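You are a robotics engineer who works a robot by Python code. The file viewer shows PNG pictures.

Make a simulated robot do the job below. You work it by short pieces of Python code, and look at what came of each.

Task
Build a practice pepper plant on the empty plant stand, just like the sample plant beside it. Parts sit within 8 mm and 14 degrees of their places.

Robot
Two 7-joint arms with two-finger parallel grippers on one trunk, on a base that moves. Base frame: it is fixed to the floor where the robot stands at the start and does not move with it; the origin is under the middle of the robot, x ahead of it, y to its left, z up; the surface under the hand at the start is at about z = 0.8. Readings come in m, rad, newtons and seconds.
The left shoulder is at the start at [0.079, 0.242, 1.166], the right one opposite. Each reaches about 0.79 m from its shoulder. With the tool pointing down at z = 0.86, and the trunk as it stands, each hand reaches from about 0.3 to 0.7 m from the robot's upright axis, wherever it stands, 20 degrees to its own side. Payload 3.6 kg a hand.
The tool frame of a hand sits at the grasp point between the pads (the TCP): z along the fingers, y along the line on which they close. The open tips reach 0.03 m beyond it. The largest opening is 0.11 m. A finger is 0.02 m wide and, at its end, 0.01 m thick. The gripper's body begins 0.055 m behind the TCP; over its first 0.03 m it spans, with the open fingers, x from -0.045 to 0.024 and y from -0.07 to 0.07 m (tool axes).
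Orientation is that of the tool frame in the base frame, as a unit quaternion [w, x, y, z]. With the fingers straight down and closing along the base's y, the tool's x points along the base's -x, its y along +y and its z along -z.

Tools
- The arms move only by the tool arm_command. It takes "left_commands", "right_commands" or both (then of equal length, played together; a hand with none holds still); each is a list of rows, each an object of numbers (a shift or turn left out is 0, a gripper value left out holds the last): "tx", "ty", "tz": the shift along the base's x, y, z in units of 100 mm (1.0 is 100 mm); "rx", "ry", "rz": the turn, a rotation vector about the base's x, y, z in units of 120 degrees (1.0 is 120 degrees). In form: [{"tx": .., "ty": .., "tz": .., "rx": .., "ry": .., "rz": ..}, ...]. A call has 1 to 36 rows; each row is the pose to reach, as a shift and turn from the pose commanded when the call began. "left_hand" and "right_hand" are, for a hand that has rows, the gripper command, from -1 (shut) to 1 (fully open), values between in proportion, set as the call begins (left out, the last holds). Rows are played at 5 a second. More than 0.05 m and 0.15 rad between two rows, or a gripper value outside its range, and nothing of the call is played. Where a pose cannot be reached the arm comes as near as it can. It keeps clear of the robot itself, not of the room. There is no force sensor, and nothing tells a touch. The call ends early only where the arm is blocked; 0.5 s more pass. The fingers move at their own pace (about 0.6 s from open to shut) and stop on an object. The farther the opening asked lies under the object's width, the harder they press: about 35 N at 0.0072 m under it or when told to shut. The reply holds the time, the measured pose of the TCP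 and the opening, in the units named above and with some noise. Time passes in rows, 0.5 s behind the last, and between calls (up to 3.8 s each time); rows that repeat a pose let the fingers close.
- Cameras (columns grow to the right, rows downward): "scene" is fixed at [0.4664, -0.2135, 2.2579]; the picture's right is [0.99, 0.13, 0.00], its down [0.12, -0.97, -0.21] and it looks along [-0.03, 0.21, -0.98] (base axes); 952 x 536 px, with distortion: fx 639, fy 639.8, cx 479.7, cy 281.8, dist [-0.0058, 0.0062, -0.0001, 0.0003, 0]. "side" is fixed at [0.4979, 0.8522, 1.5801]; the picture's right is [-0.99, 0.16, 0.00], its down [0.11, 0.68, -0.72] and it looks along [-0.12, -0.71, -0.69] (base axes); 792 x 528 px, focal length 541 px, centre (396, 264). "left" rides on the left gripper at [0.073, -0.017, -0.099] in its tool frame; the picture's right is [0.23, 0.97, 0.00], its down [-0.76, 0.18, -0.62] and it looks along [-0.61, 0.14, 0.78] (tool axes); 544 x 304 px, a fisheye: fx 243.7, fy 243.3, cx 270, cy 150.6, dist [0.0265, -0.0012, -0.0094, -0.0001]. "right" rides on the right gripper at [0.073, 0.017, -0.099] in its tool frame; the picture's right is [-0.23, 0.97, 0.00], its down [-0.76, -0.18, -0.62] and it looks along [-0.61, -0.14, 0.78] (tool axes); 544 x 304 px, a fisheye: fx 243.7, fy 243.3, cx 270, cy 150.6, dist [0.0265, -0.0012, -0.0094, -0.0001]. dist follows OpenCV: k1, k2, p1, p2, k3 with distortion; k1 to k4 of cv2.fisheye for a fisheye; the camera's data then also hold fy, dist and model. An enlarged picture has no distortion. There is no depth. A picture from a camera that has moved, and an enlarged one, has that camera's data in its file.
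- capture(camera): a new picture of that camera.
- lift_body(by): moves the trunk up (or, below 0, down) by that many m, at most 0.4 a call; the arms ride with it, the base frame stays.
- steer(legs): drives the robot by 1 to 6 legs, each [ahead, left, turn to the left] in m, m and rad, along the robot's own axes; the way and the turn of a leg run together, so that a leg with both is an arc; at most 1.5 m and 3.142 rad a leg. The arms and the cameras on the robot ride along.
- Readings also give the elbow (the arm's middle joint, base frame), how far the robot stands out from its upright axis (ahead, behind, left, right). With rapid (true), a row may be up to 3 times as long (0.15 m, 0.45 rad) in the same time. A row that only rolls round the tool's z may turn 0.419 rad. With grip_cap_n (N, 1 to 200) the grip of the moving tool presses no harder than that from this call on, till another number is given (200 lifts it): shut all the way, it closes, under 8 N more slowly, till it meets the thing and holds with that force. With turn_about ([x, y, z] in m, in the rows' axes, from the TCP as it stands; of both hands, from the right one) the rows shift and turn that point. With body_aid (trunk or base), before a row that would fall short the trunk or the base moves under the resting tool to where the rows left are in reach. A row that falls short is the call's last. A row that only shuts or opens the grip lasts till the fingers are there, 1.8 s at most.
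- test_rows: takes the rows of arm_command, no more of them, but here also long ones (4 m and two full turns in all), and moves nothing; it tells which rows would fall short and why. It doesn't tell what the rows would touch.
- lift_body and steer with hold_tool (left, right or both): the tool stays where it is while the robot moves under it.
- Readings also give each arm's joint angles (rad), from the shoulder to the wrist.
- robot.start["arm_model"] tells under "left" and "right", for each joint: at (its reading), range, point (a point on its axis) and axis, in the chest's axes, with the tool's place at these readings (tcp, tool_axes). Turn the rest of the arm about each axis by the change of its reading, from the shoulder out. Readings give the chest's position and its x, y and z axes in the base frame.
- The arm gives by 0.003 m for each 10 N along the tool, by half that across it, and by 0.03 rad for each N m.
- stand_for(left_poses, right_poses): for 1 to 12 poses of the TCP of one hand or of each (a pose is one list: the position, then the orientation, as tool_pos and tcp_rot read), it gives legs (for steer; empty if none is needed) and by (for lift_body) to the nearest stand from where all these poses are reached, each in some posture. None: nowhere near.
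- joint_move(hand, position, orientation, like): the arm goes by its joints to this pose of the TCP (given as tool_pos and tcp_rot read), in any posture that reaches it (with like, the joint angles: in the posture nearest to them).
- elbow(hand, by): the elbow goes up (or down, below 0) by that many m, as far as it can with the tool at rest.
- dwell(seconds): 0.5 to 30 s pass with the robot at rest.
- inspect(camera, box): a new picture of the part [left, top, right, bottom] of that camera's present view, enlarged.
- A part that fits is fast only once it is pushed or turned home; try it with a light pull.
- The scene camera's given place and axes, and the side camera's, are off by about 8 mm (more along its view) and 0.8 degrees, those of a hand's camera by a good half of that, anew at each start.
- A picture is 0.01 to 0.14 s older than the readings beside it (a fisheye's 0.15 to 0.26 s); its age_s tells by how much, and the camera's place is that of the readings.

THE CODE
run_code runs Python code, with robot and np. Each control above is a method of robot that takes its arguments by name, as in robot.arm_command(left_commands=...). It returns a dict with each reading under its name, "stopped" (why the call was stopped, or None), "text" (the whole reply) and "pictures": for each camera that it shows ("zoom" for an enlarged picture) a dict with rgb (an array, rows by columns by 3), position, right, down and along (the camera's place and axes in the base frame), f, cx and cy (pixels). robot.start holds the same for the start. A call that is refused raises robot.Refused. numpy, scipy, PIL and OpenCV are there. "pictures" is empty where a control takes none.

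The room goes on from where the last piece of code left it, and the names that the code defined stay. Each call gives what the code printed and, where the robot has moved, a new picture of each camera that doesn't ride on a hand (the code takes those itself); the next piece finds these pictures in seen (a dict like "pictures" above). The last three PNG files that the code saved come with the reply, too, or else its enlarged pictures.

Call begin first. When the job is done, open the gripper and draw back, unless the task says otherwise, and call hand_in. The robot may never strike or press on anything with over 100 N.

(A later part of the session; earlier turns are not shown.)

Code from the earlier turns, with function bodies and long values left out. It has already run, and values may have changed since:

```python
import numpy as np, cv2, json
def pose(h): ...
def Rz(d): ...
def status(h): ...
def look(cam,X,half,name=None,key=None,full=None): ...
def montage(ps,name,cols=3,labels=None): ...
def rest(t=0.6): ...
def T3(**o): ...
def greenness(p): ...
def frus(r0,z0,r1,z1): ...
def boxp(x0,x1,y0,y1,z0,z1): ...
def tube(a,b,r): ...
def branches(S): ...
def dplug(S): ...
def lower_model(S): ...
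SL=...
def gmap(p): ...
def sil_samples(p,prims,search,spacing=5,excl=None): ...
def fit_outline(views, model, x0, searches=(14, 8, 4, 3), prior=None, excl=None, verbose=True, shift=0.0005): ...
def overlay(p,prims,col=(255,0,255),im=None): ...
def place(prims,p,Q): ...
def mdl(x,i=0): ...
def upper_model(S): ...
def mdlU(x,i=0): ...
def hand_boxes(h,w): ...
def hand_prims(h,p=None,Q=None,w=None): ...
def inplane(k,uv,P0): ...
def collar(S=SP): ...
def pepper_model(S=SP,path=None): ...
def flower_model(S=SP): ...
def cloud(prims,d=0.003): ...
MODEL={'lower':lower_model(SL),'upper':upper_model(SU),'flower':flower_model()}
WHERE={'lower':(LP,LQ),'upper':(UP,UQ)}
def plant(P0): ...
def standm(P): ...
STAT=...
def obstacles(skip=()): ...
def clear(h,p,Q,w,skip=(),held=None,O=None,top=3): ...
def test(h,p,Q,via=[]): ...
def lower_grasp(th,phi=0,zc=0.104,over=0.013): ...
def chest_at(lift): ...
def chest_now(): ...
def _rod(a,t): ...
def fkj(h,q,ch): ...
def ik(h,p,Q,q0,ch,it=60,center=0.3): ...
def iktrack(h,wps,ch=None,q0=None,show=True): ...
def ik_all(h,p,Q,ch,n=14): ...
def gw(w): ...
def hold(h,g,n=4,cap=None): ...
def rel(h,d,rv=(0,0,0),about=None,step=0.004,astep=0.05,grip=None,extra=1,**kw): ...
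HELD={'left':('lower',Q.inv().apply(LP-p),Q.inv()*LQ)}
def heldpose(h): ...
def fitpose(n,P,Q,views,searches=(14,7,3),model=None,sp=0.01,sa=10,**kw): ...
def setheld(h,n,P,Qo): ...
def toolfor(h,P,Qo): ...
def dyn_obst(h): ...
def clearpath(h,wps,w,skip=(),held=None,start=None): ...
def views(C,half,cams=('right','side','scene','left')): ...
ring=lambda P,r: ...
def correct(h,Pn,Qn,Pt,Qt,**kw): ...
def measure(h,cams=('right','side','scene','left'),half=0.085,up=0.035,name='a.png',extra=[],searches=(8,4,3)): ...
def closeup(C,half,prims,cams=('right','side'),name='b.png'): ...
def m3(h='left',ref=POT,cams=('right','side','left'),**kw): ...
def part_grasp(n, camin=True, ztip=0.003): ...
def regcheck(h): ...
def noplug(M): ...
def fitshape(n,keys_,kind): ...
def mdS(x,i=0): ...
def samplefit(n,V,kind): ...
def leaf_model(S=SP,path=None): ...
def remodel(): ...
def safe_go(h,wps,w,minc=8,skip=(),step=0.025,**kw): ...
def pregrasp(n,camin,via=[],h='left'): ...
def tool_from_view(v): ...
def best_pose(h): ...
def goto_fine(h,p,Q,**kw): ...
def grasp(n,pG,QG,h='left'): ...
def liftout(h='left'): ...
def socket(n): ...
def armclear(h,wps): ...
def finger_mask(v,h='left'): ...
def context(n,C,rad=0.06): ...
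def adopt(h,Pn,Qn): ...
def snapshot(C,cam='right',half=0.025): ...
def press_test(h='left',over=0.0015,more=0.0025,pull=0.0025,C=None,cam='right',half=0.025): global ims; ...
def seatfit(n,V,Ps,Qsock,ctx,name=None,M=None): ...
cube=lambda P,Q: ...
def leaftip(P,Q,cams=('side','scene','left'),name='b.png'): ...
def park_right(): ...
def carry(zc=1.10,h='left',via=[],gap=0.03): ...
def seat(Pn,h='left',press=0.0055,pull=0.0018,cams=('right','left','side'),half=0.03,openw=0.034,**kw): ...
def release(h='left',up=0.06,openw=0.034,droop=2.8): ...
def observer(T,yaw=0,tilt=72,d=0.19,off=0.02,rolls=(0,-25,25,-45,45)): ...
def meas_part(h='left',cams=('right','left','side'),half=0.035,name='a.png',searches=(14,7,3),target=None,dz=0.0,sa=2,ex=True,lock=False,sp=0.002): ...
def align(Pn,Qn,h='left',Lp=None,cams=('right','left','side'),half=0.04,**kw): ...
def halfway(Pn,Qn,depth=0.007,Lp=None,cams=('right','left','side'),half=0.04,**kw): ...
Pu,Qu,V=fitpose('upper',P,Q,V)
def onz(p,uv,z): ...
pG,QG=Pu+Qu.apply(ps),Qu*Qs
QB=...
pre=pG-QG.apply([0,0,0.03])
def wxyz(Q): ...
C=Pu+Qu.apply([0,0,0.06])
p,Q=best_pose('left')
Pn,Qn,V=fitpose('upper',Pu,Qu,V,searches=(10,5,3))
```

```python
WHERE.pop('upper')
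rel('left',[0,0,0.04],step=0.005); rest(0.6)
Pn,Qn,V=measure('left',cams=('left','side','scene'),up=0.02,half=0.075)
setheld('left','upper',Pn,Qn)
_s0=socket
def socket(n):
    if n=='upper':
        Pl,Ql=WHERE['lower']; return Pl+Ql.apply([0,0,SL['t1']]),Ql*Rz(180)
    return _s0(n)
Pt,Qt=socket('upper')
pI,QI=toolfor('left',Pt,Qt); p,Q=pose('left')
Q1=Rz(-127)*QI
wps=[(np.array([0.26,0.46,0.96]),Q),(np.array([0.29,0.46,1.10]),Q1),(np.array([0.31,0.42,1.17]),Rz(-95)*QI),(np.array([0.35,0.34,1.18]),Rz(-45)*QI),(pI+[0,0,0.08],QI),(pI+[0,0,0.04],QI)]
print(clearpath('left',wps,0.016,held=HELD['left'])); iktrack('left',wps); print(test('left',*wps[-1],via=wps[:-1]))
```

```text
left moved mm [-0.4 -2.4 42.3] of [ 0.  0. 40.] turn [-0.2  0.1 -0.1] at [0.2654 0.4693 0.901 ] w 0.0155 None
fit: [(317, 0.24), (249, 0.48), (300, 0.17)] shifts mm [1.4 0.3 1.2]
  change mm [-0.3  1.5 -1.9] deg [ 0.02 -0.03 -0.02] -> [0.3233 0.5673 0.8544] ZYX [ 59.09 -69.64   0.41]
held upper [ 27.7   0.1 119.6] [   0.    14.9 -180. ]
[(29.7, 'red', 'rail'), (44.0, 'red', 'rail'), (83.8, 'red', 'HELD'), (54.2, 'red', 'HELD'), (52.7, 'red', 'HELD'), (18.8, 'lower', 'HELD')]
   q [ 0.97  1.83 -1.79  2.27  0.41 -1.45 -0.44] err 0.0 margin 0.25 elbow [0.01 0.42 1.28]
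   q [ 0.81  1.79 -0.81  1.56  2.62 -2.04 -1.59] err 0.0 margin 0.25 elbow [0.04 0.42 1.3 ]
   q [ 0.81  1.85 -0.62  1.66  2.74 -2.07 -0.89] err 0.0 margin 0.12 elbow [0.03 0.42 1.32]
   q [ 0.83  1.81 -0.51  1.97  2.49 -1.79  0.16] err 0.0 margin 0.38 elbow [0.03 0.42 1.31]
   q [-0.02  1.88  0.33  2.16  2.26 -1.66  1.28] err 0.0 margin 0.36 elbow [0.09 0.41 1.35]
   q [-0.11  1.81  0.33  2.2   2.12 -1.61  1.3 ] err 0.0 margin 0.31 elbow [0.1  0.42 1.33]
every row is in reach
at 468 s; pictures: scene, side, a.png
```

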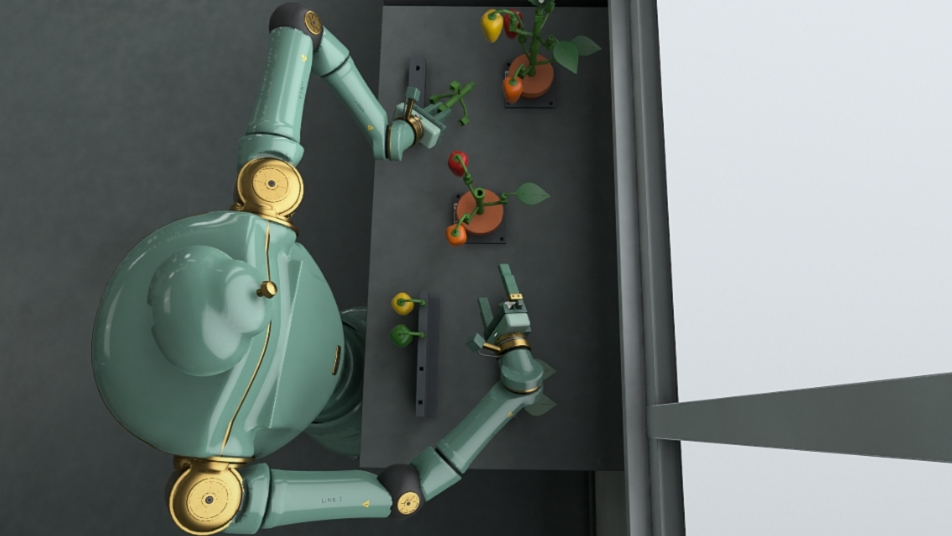

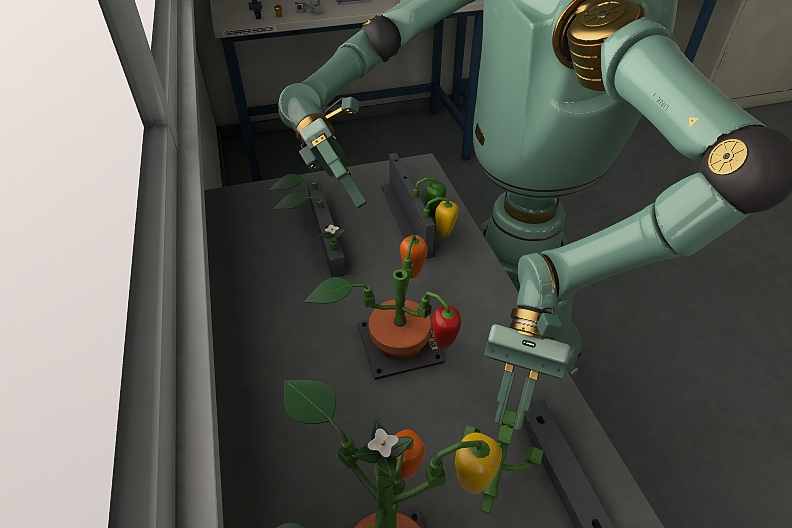

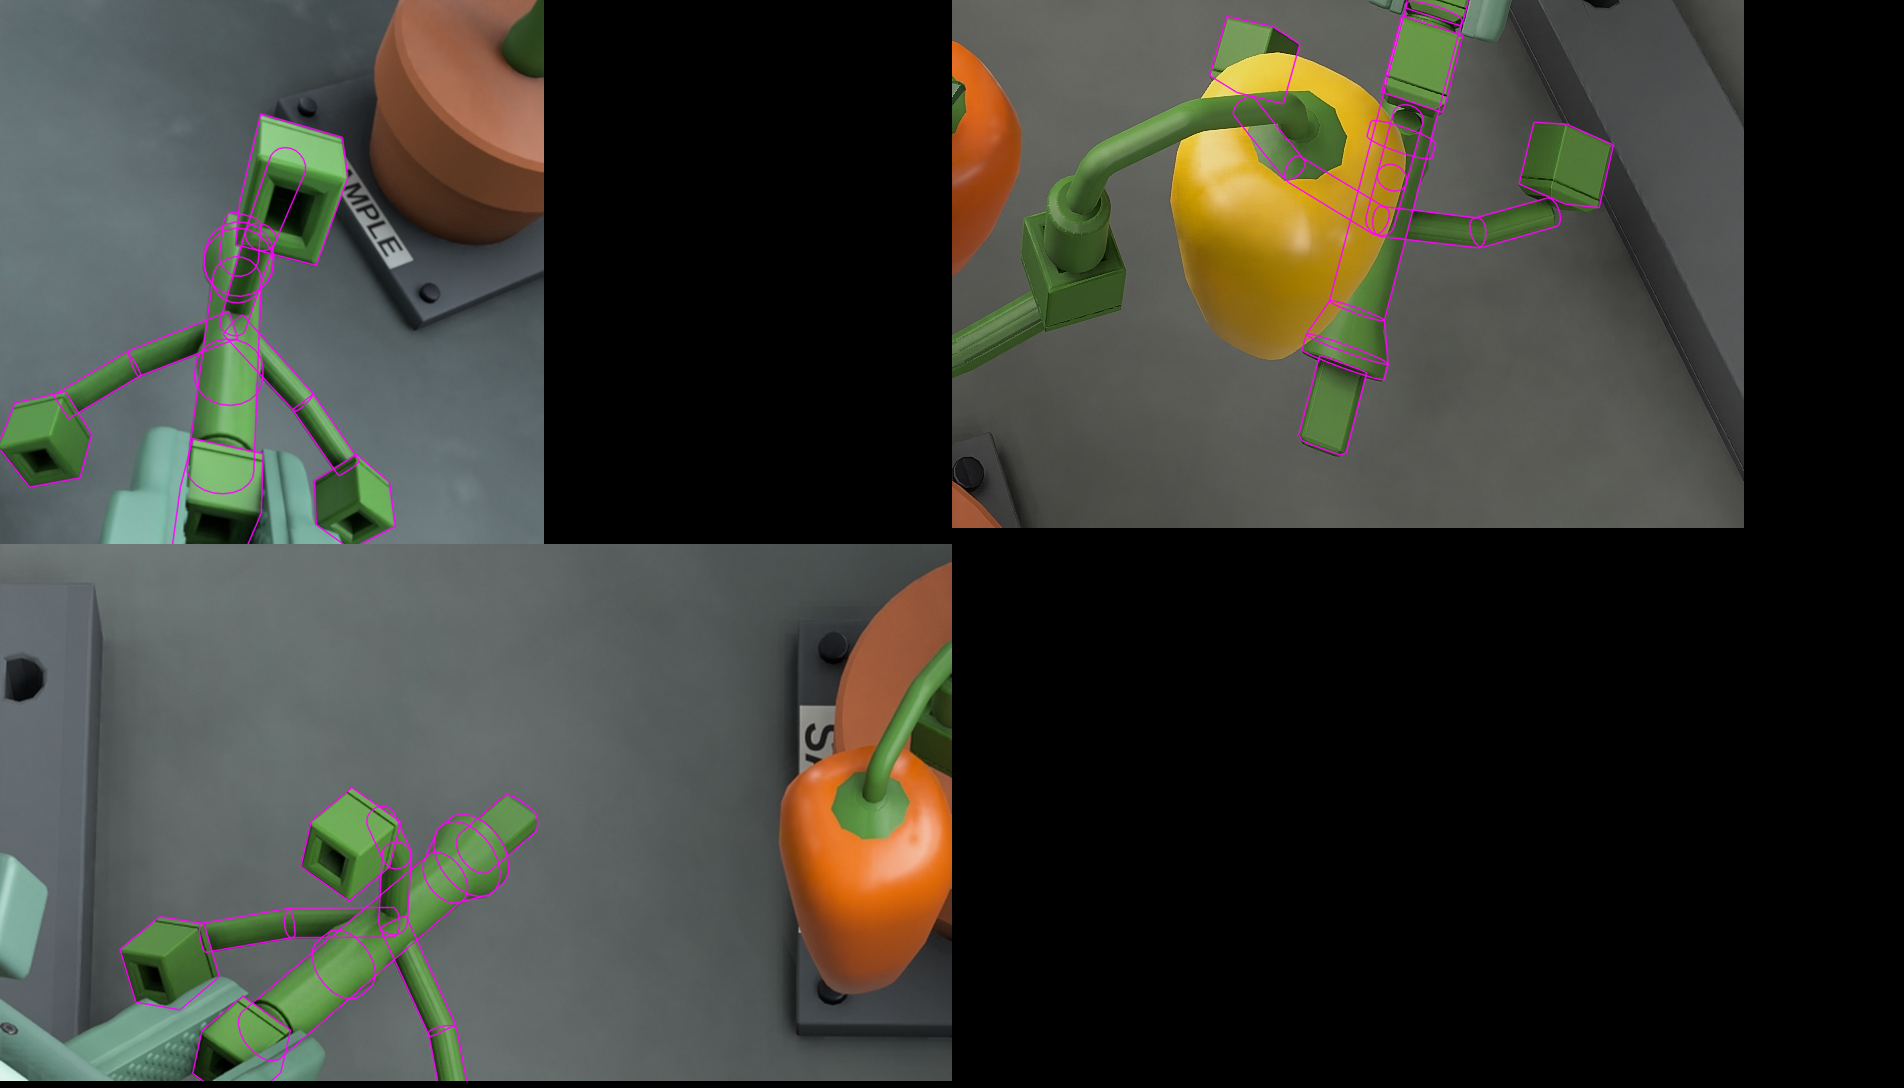

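```python
print(STAT['sample'].min(0),STAT['sample'].max(0))
print(clearpath('left',wps,0.016,held=HELD['left'],skip=('red','orange','lower','leaf1','pot','srack')))
safe_go('left',wps[:3],0.016,minc=25,step=0.015,astep=0.08); status('left')
safe_go('left',wps[3:],0.016,minc=15,step=0.015,astep=0.08); rest(0.9); status('left')
Pn,Qn,V=measure('left',cams=('right','side','left'),up=0.02,half=0.085,extra=place(MODEL['lower'],*WHERE['lower']))
print('off',np.round((Pn-Pt)*1000,1),np.round(np.degrees((Qn*Qt.inv()).as_rotvec()),2))
```

```text
[0.3489 0.4981 0.7999] [0.62   0.7597 1.1413]
[(84.1, 'table', ''), (81.0, 'sample', 'HELD'), (94.9, 'sample', 'HELD'), (138.7, 'sample', 'HELD'), (134.7, 'other', 'HELD'), (122.7, 'other', 'HELD')]
clear [(29.7, 'red', 'rail'), (44.0, 'red', 'rail'), (83.8, 'red', 'HELD')] every row is in reach
left at [0.3103 0.4219 1.1682] err mm [ 0.3  1.9 -1.8] deg [ 0.0929 -0.0998 -0.0625] w 0.0155 stopped None
left pos [0.3103 0.4219 1.1682] z [ 0.0059 -0.2524 -0.9676] x [-0.0235  0.9673 -0.2524] w 0.0155 q [ 1.019  1.794 -0.759  1.667  2.735 -2.161 -0.808] elb [0.0256, 0.4208, 1.299] stopped None
clear [(54.2, 'red', 'HELD'), (52.7, 'red', 'HELD'), (18.8, 'lower', 'HELD')] every row is in reach
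left at [0.3877 0.259  1.1399] err mm [ 1.8731 -1.0093  1.6327] deg [-0.1213 -0.0225 -0.1203] w 0.0155 stopped None
left pos [0.3877 0.2588 1.1402] z [ 0.253   0.024  -0.9672] x [-0.9612 -0.1077 -0.2541] w 0.0155 q [ 0.897  1.377 -0.449  2.199  2.26  -2.208  1.6  ] elb [0.1232, 0.4201, 1.2165] stopped None
fit: [(276, 0.57), (246, 0.33), (258, 0.26)] shifts mm [-0.8 -0.3  0.   0.2  0.3 -0.1]
  change mm [-1.3  0.  -1.5] deg [-0.35 -0.02  0.07] -> [0.39   0.2588 1.0159] ZYX [-173.63   -0.16    0.59]
off [ 0.6 -1.5 40.4] [-0.47 -0.04 -0.05]
at 480 s; pictures: scene, side, a.png
```

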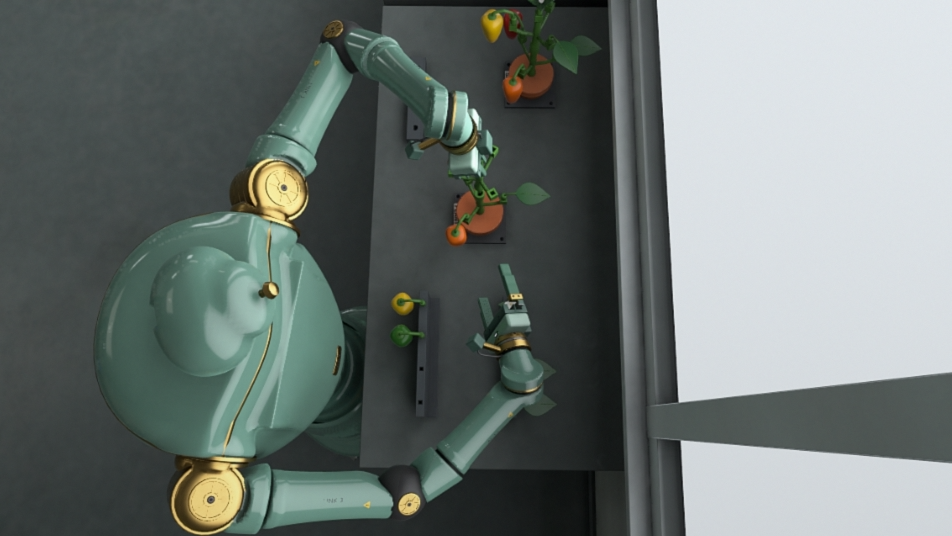

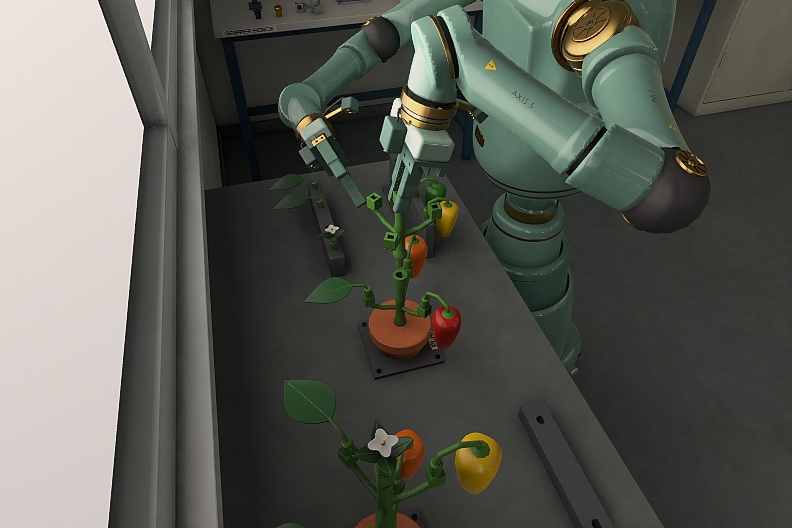

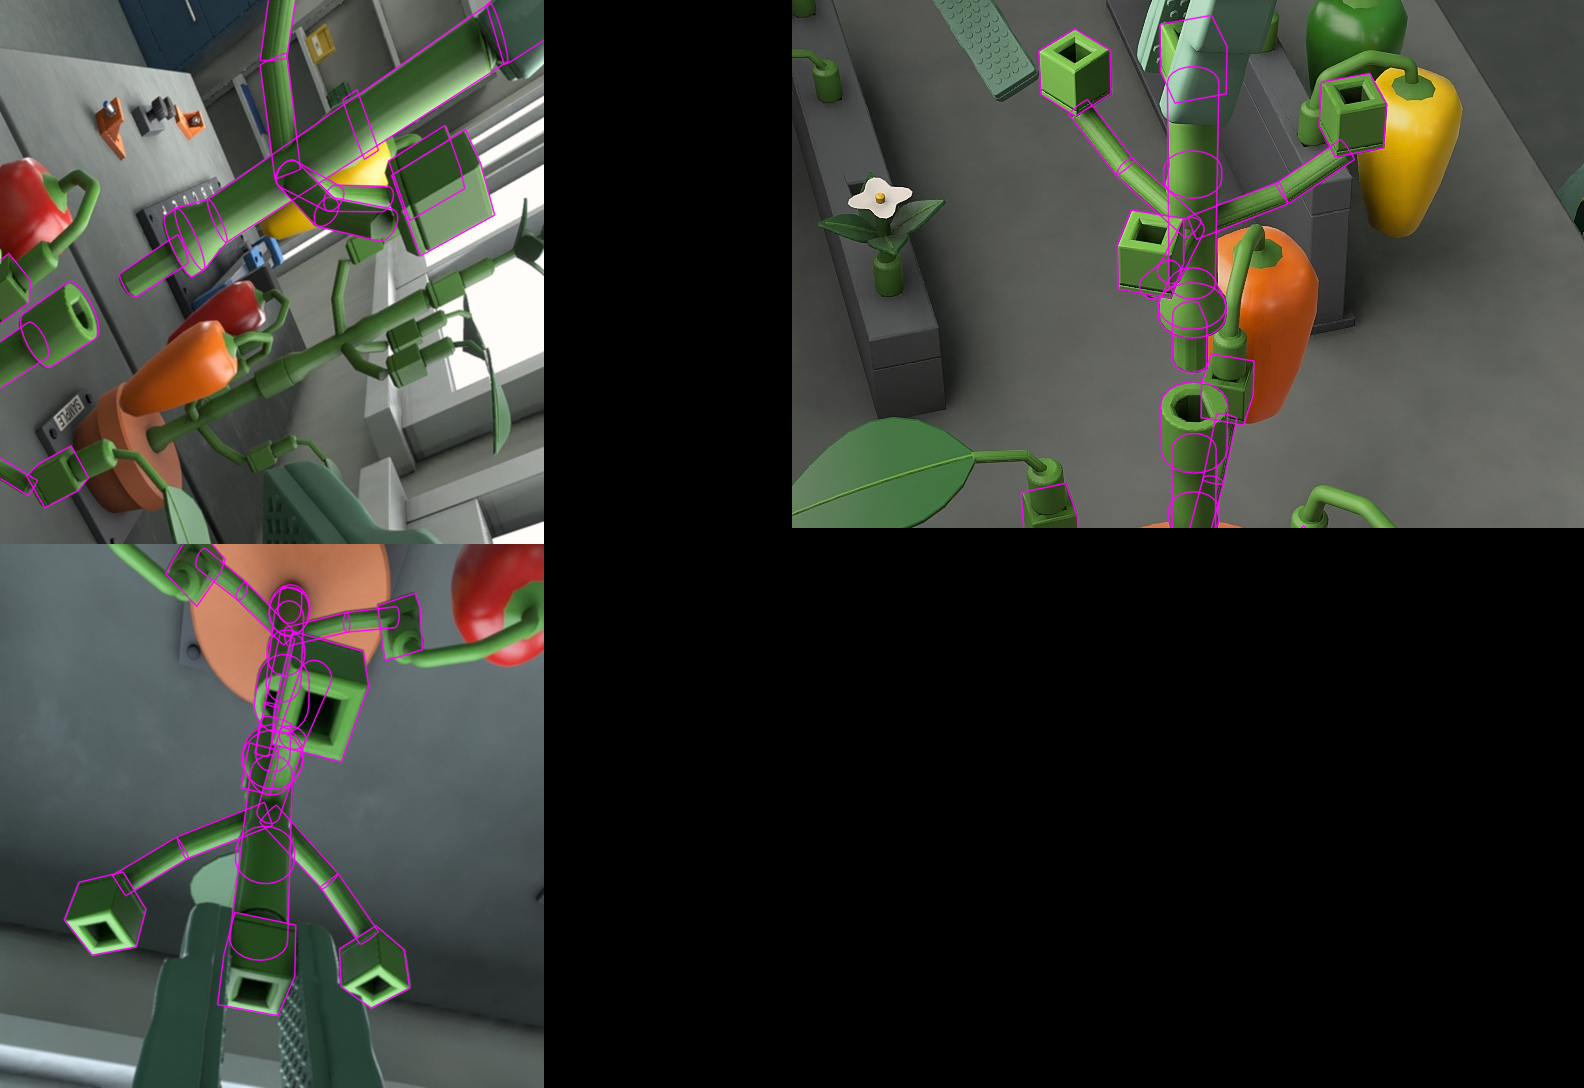

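```python
setheld('left','upper',Pn,Qn)
correct('left',Pn,Qn,Pt+[0,0,0.027],Qt,step=0.002); rest(0.8)
Pn,Qn=meas_part('left',('right','left','side'),half=0.085,dz=0.02,searches=(8,4,3))
montage([look(c,Pt+[0,0,0.005],0.025) for c in ('right','side')],'b.png',2)
```

```text
held upper [ 29.3   0.3 120.8] [  -0.    14.9 -179.7]
left moved mm [ -2.9   0.6 -14.8] of [ -0.5   0.4 -13.4] turn [0.6 0.  0.1] at [0.3848 0.2594 1.1254] w 0.0155 None
fit: [(444, 0.52), (321, 0.33), (356, 0.46)] shifts mm []
  seat off (socket axes) mm [ 1.03 -0.2  26.36] tip [ 1.1  -0.33  5.16] deg [-0.35 -0.19 -0.07] | vs hand [ 2.1 -0.7  1.5] shifts [ 0.9 -0.1 -0.5 -1.3  0.1  0.6 -0.1 -0.4 -0.5]
at 483 s; pictures: scene, side, a.png, b.png
```

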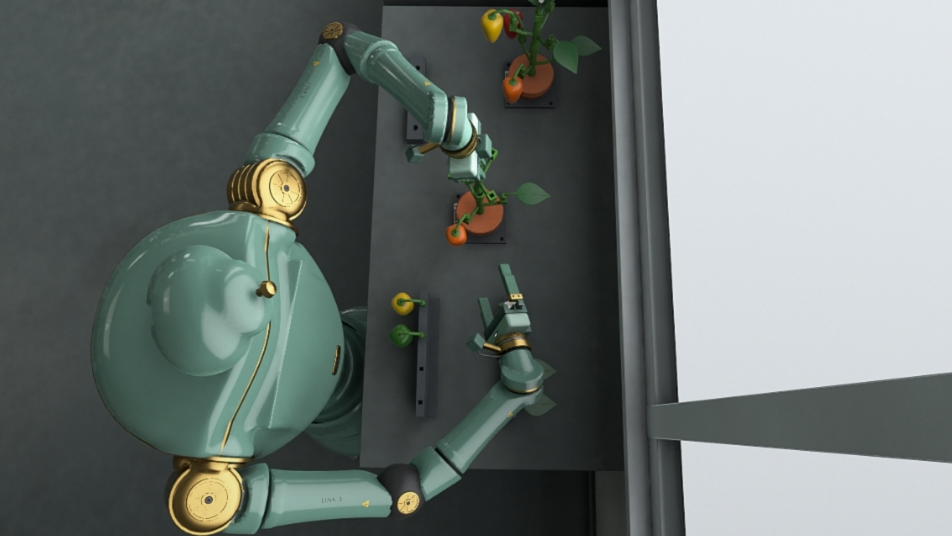

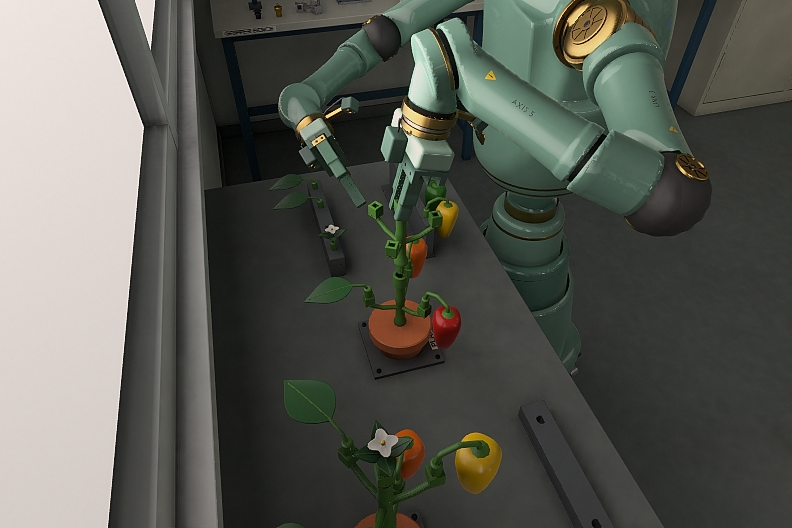

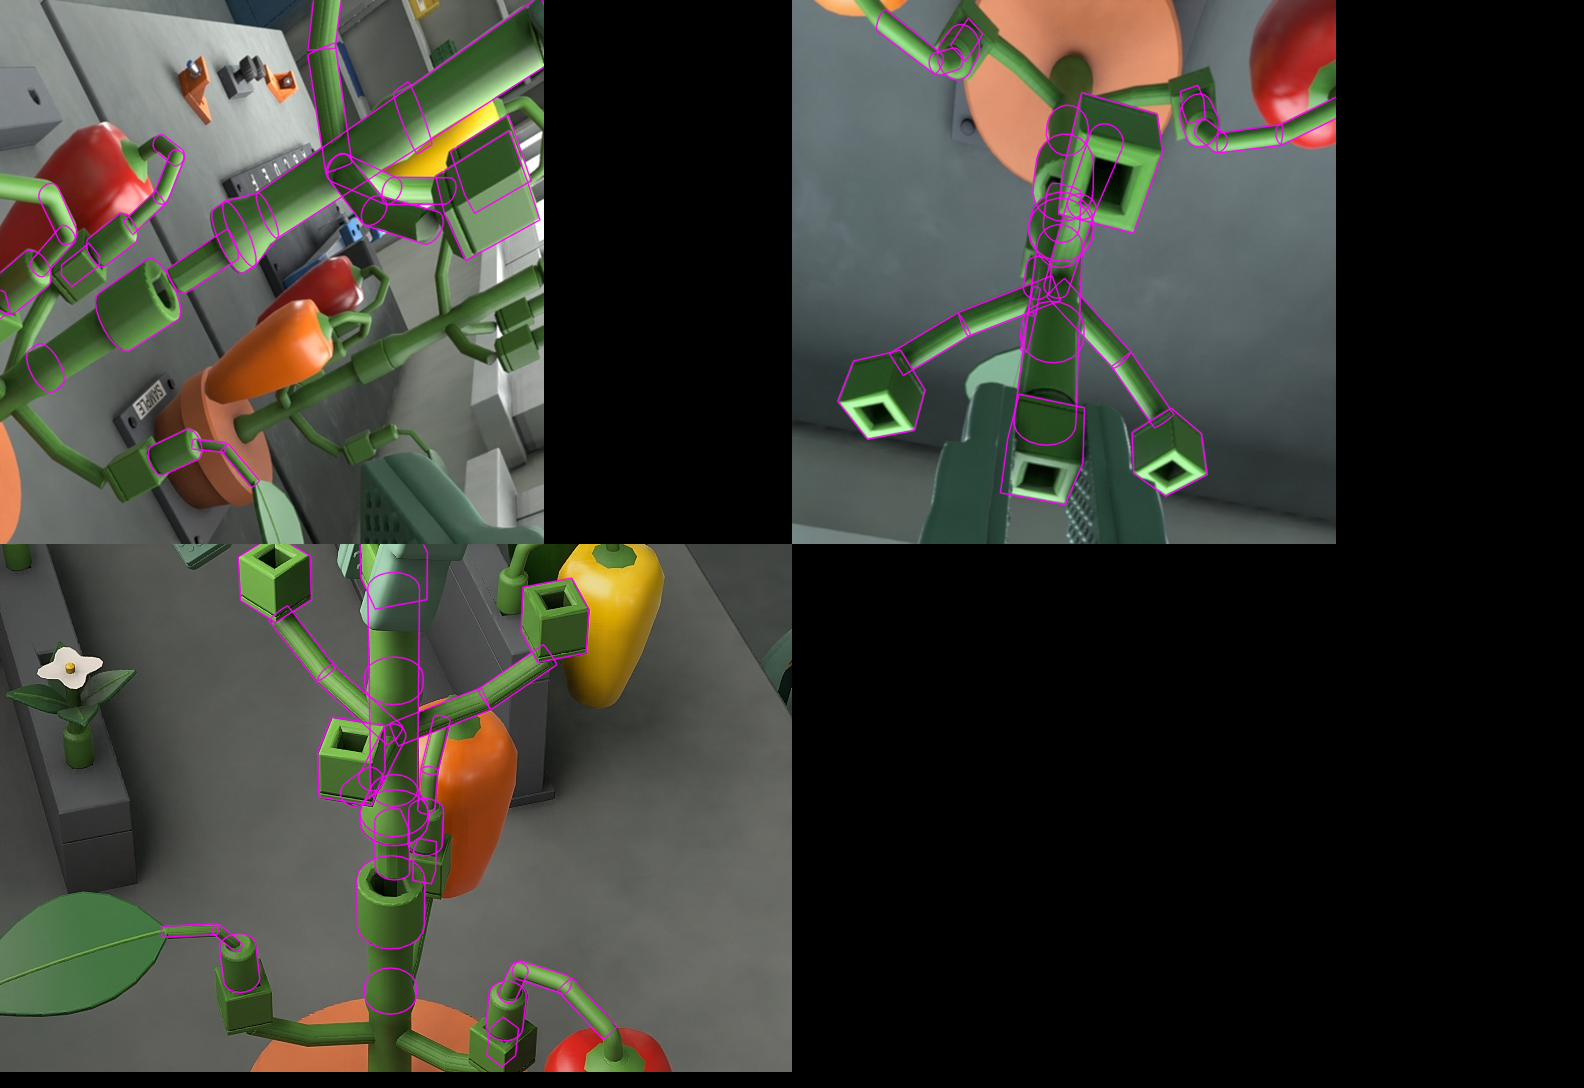

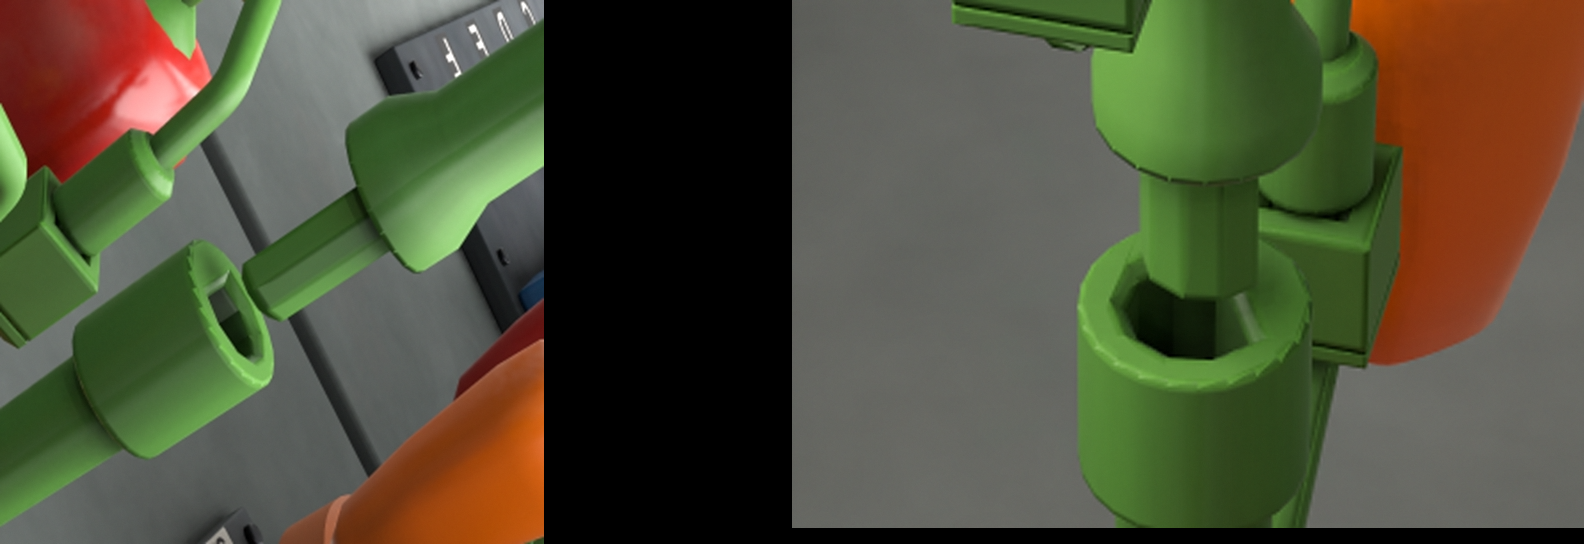

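```python
MK=dict(half=0.085,dz=0.02,searches=(8,4,3))
for it in range(3):
    e=Pt-(Pn+Qn.apply([0,0,-0.0212])); print('e',np.round(e*1000,2))
    if np.hypot(*e[:2])<0.0007: break
    rel('left',[e[0]*0.8,e[1]*0.8,-0.001 if it==0 else 0]); rest(0.7)
    Pn,Qn=meas_part('left',('right','left','side'),**MK)
e=Pt-(Pn+Qn.apply([0,0,-0.0212]))
if np.hypot(*e[:2])<0.0008:
    rel('left',[e[0]*0.5,e[1]*0.5,e[2]-0.008],step=0.0015); rest(0.7)
    Pn,Qn=meas_part('left',('right','left','side'),**MK)
montage([look(c,Pt+[0,0,0.005],0.025) for c in ('right','side')],'b.png',2)
```

```text
e [ 1.12 -0.22 -5.16]
left moved mm [ 1.   0.3 -1.8] of [ 0.9 -0.2 -1. ] turn [0. 0. 0.] at [0.3857 0.2597 1.1237] w 0.0155 None
fit: [(440, 0.53), (307, 0.29), (336, 0.46)] shifts mm []
  seat off (socket axes) mm [-0.14  0.42 25.28] tip [-0.09  0.32  4.08] deg [-0.26 -0.14 -0.16] | vs hand [ 0.9 -1.4  1.3] shifts [ 1.  -0.1 -0.5 -0.1  0.8  0.9 -0.  -0.3 -0.7]
e [-0.13  0.3  -4.08]
left moved mm [  1.8   0.  -10.1] of [ -0.1   0.2 -12.1] turn [0. 0. 0.] at [0.3874 0.2595 1.1136] w 0.0155 None
fit: [(531, 0.47), (378, 0.45), (445, 0.54)] shifts mm []
  seat off (socket axes) mm [-0.25  0.17 13.65] tip [-0.22  0.07 -7.55] deg [-0.28 -0.08 -0.16] | vs hand [ 1.9 -0.8  0.9] shifts [ 1.1 -0.2 -0.4 -0.7  0.4  0.8 -0.1 -0.4 -0.4]
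at 487 s; pictures: scene, side, a.png, b.png
```

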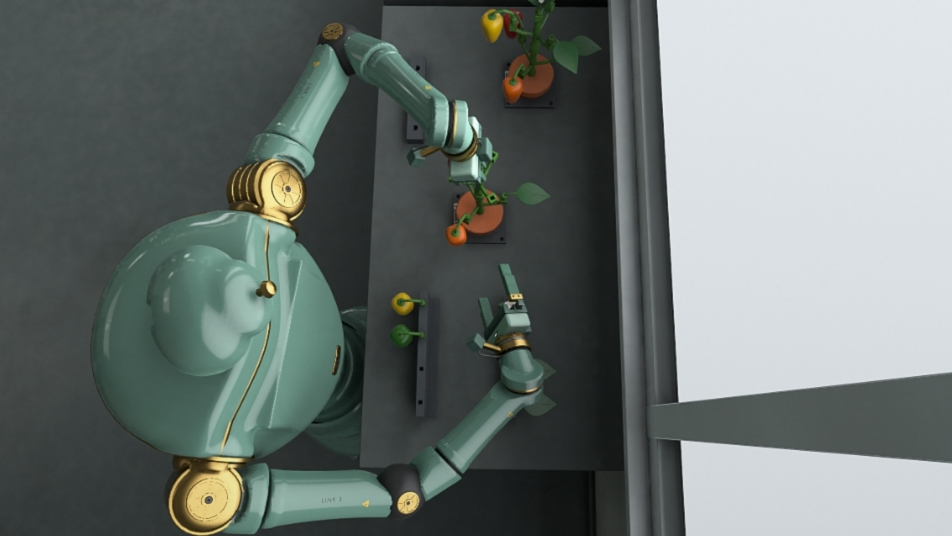

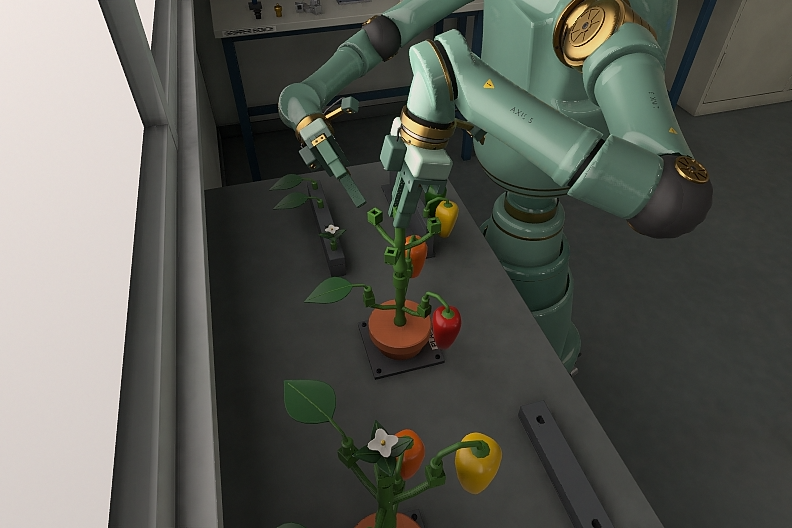

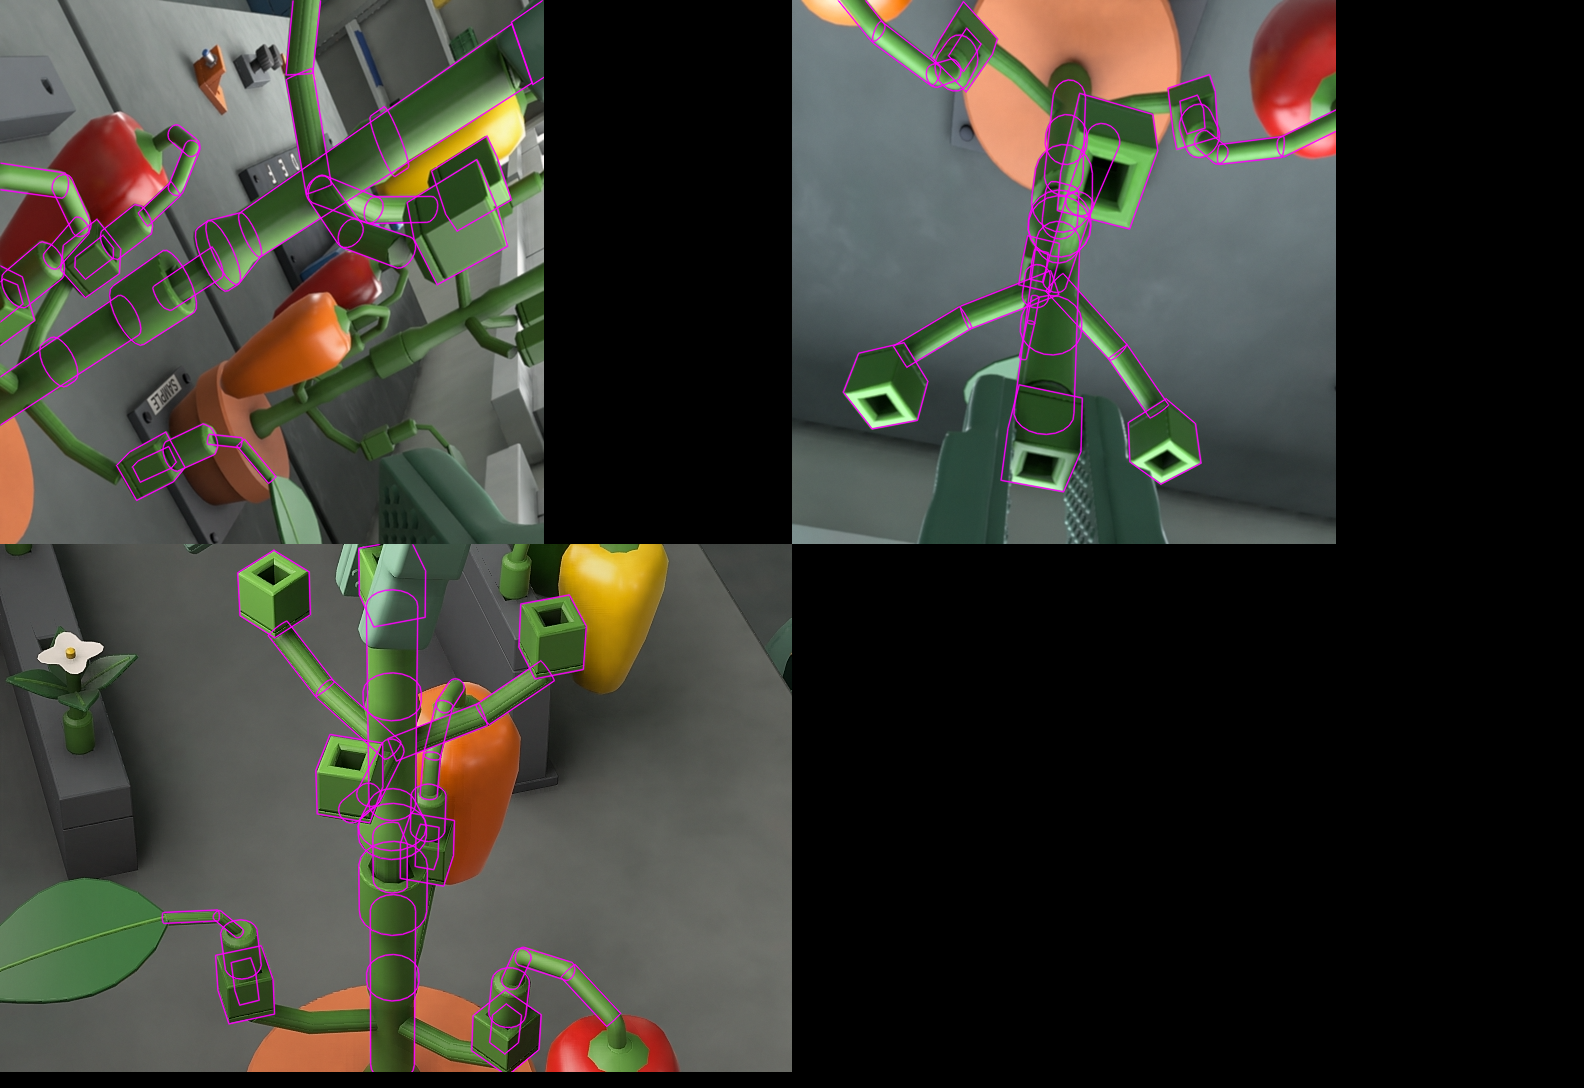

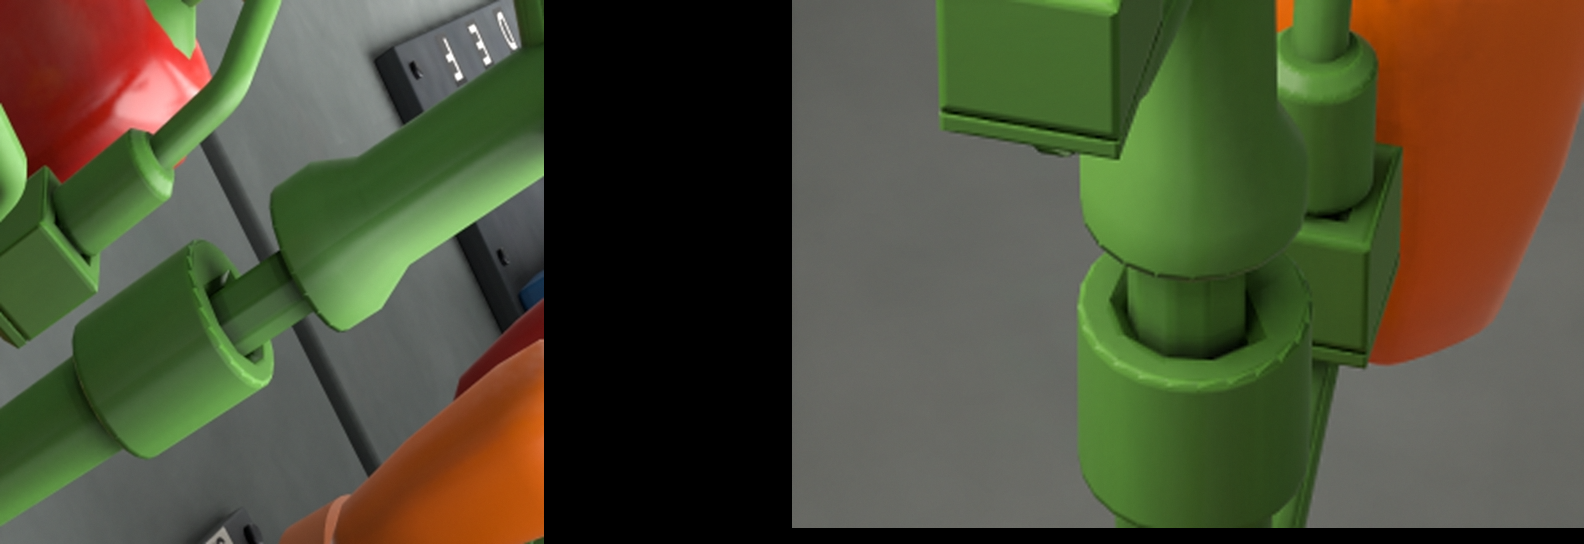

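```python
rem=Pn[2]-Pt[2]
rel('left',[0,0,-rem],step=0.0015); rest(0.6)
Pn,Qn=meas_part('left',('right','left','side'),name=None,**MK); A=[look(c,Pt+[0,0,0.005],0.025) for c in ('right','side')]
rel('left',[0,0,-0.0055],step=0.001,extra=2); rest(0.6)
Pa,Qa=meas_part('left',('right','left','side'),name=None,**MK); B=[look(c,Pt+[0,0,0.005],0.025) for c in ('right','side')]
montage(A+B,'b.png',2,labels=['touch','touch','pressed','pressed'])
```

```text
left moved mm [ -2.   -0.9 -14.6] of [  0.    0.  -13.7] turn [ 0.  -0.1 -0. ] at [0.3854 0.2586 1.0991] w 0.0155 None
fit: [(528, 0.47), (372, 0.49), (447, 0.54)] shifts mm []
  seat off (socket axes) mm [-0.33 -0.16  0.52] tip [ -0.47  -0.27 -20.68] deg [-0.29  0.36 -0.04] | vs hand [1.6 0.8 2.6] shifts [ 1.  -0.1 -0.5 -0.2 -1.3 -0.9 -0.1 -0.5 -0.3]
left moved mm [-0.4  0.1 -0.1] of [ 0.   0.  -5.5] turn [-0.1 -0.2 -0.1] at [0.385  0.2587 1.099 ] w 0.0155 None
fit: [(526, 0.48), (378, 0.53), (445, 0.51)] shifts mm []
  seat off (socket axes) mm [-0.33 -0.14  0.54] tip [ -0.52  -0.25 -20.66] deg [-0.29  0.51 -0.08] | vs hand [ 1.8 -0.9  1.3] shifts [ 0.  -1.2 -0.7 -0.3  0.4  0.3 -0.2 -0.4 -0.3]
at 492 s; pictures: scene, side, b.png
```

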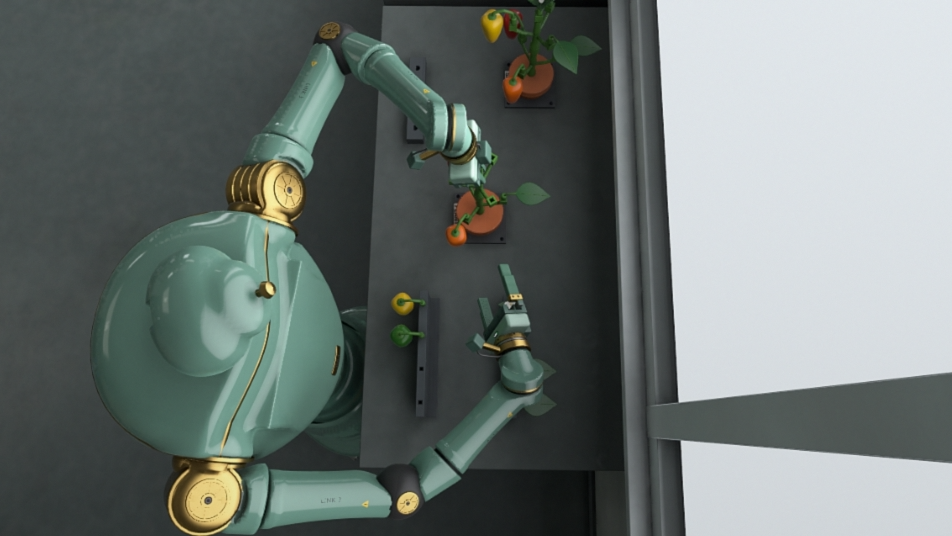

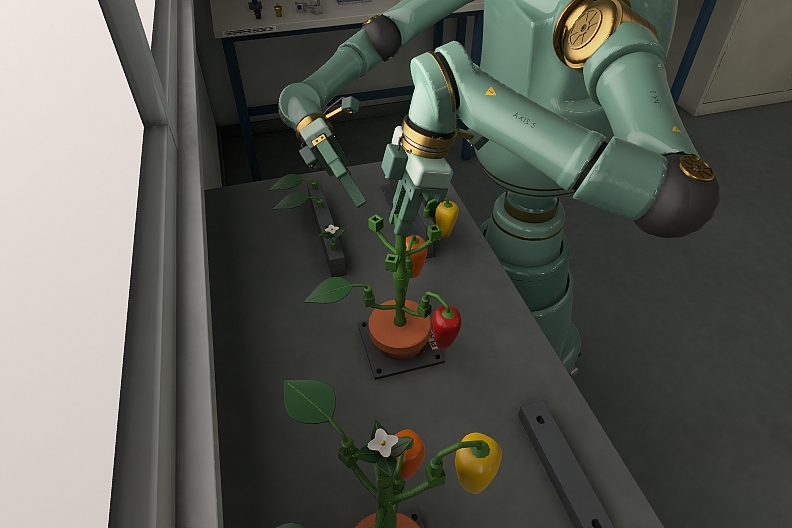

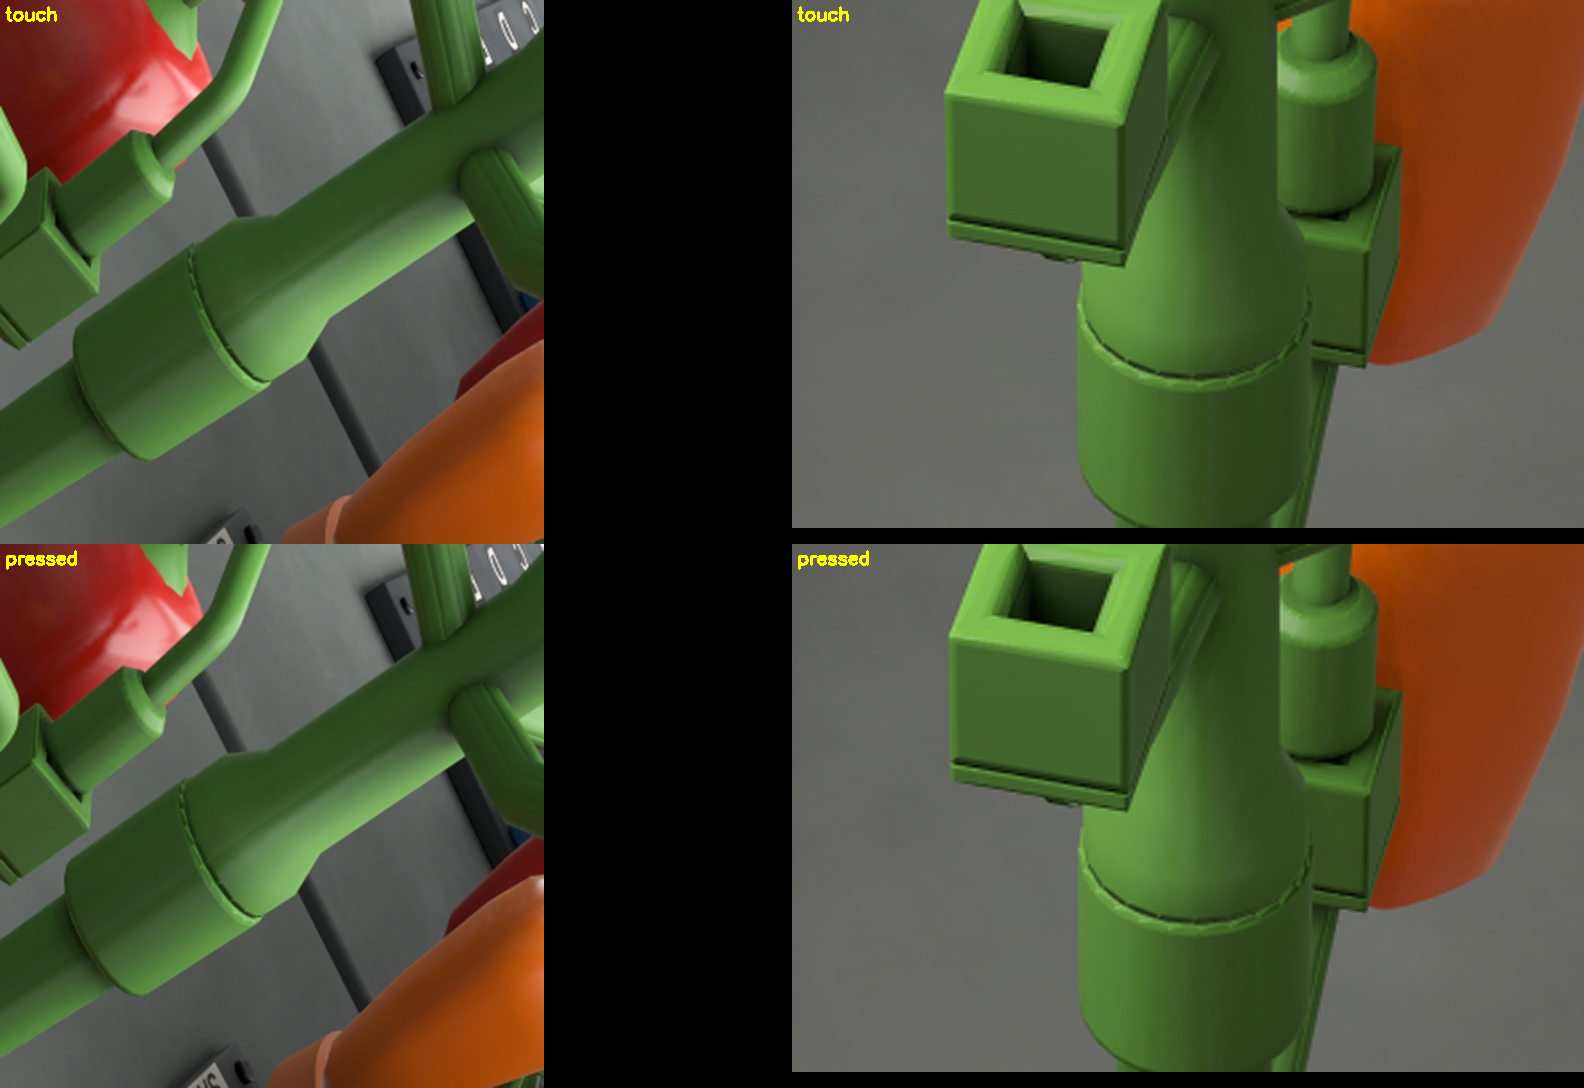

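```python
rel('left',[0,0,0.0055+0.0022],step=0.001); rest(0.6)
Pb,Qb=meas_part('left',('right','left','side'),name=None,**MK); C_=[look(c,Pt+[0,0,0.005],0.025) for c in ('right','side')]
print('rise',(Pb-Pa)*1000)
montage(B+C_,'b.png',2,labels=['pressed','pressed','pulled','pulled'])
```

```text
left moved mm [0.5 0.  0.1] of [0.  0.  7.7] turn [0.1 0.2 0. ] at [0.3855 0.2587 1.0991] w 0.0155 None
fit: [(530, 0.4), (380, 0.48), (449, 0.53)] shifts mm []
  seat off (socket axes) mm [-0.38 -0.2   0.55] tip [ -0.49  -0.3  -20.65] deg [-0.27  0.3  -0.07] | vs hand [1.7 0.9 0.9] shifts [-0.8 -1.6 -0.4 -0.2 -1.3  0.6 -0.1 -0.4 -0.3]
rise [0.044  0.0688 0.0075]
at 495 s; pictures: scene, side, b.png
```

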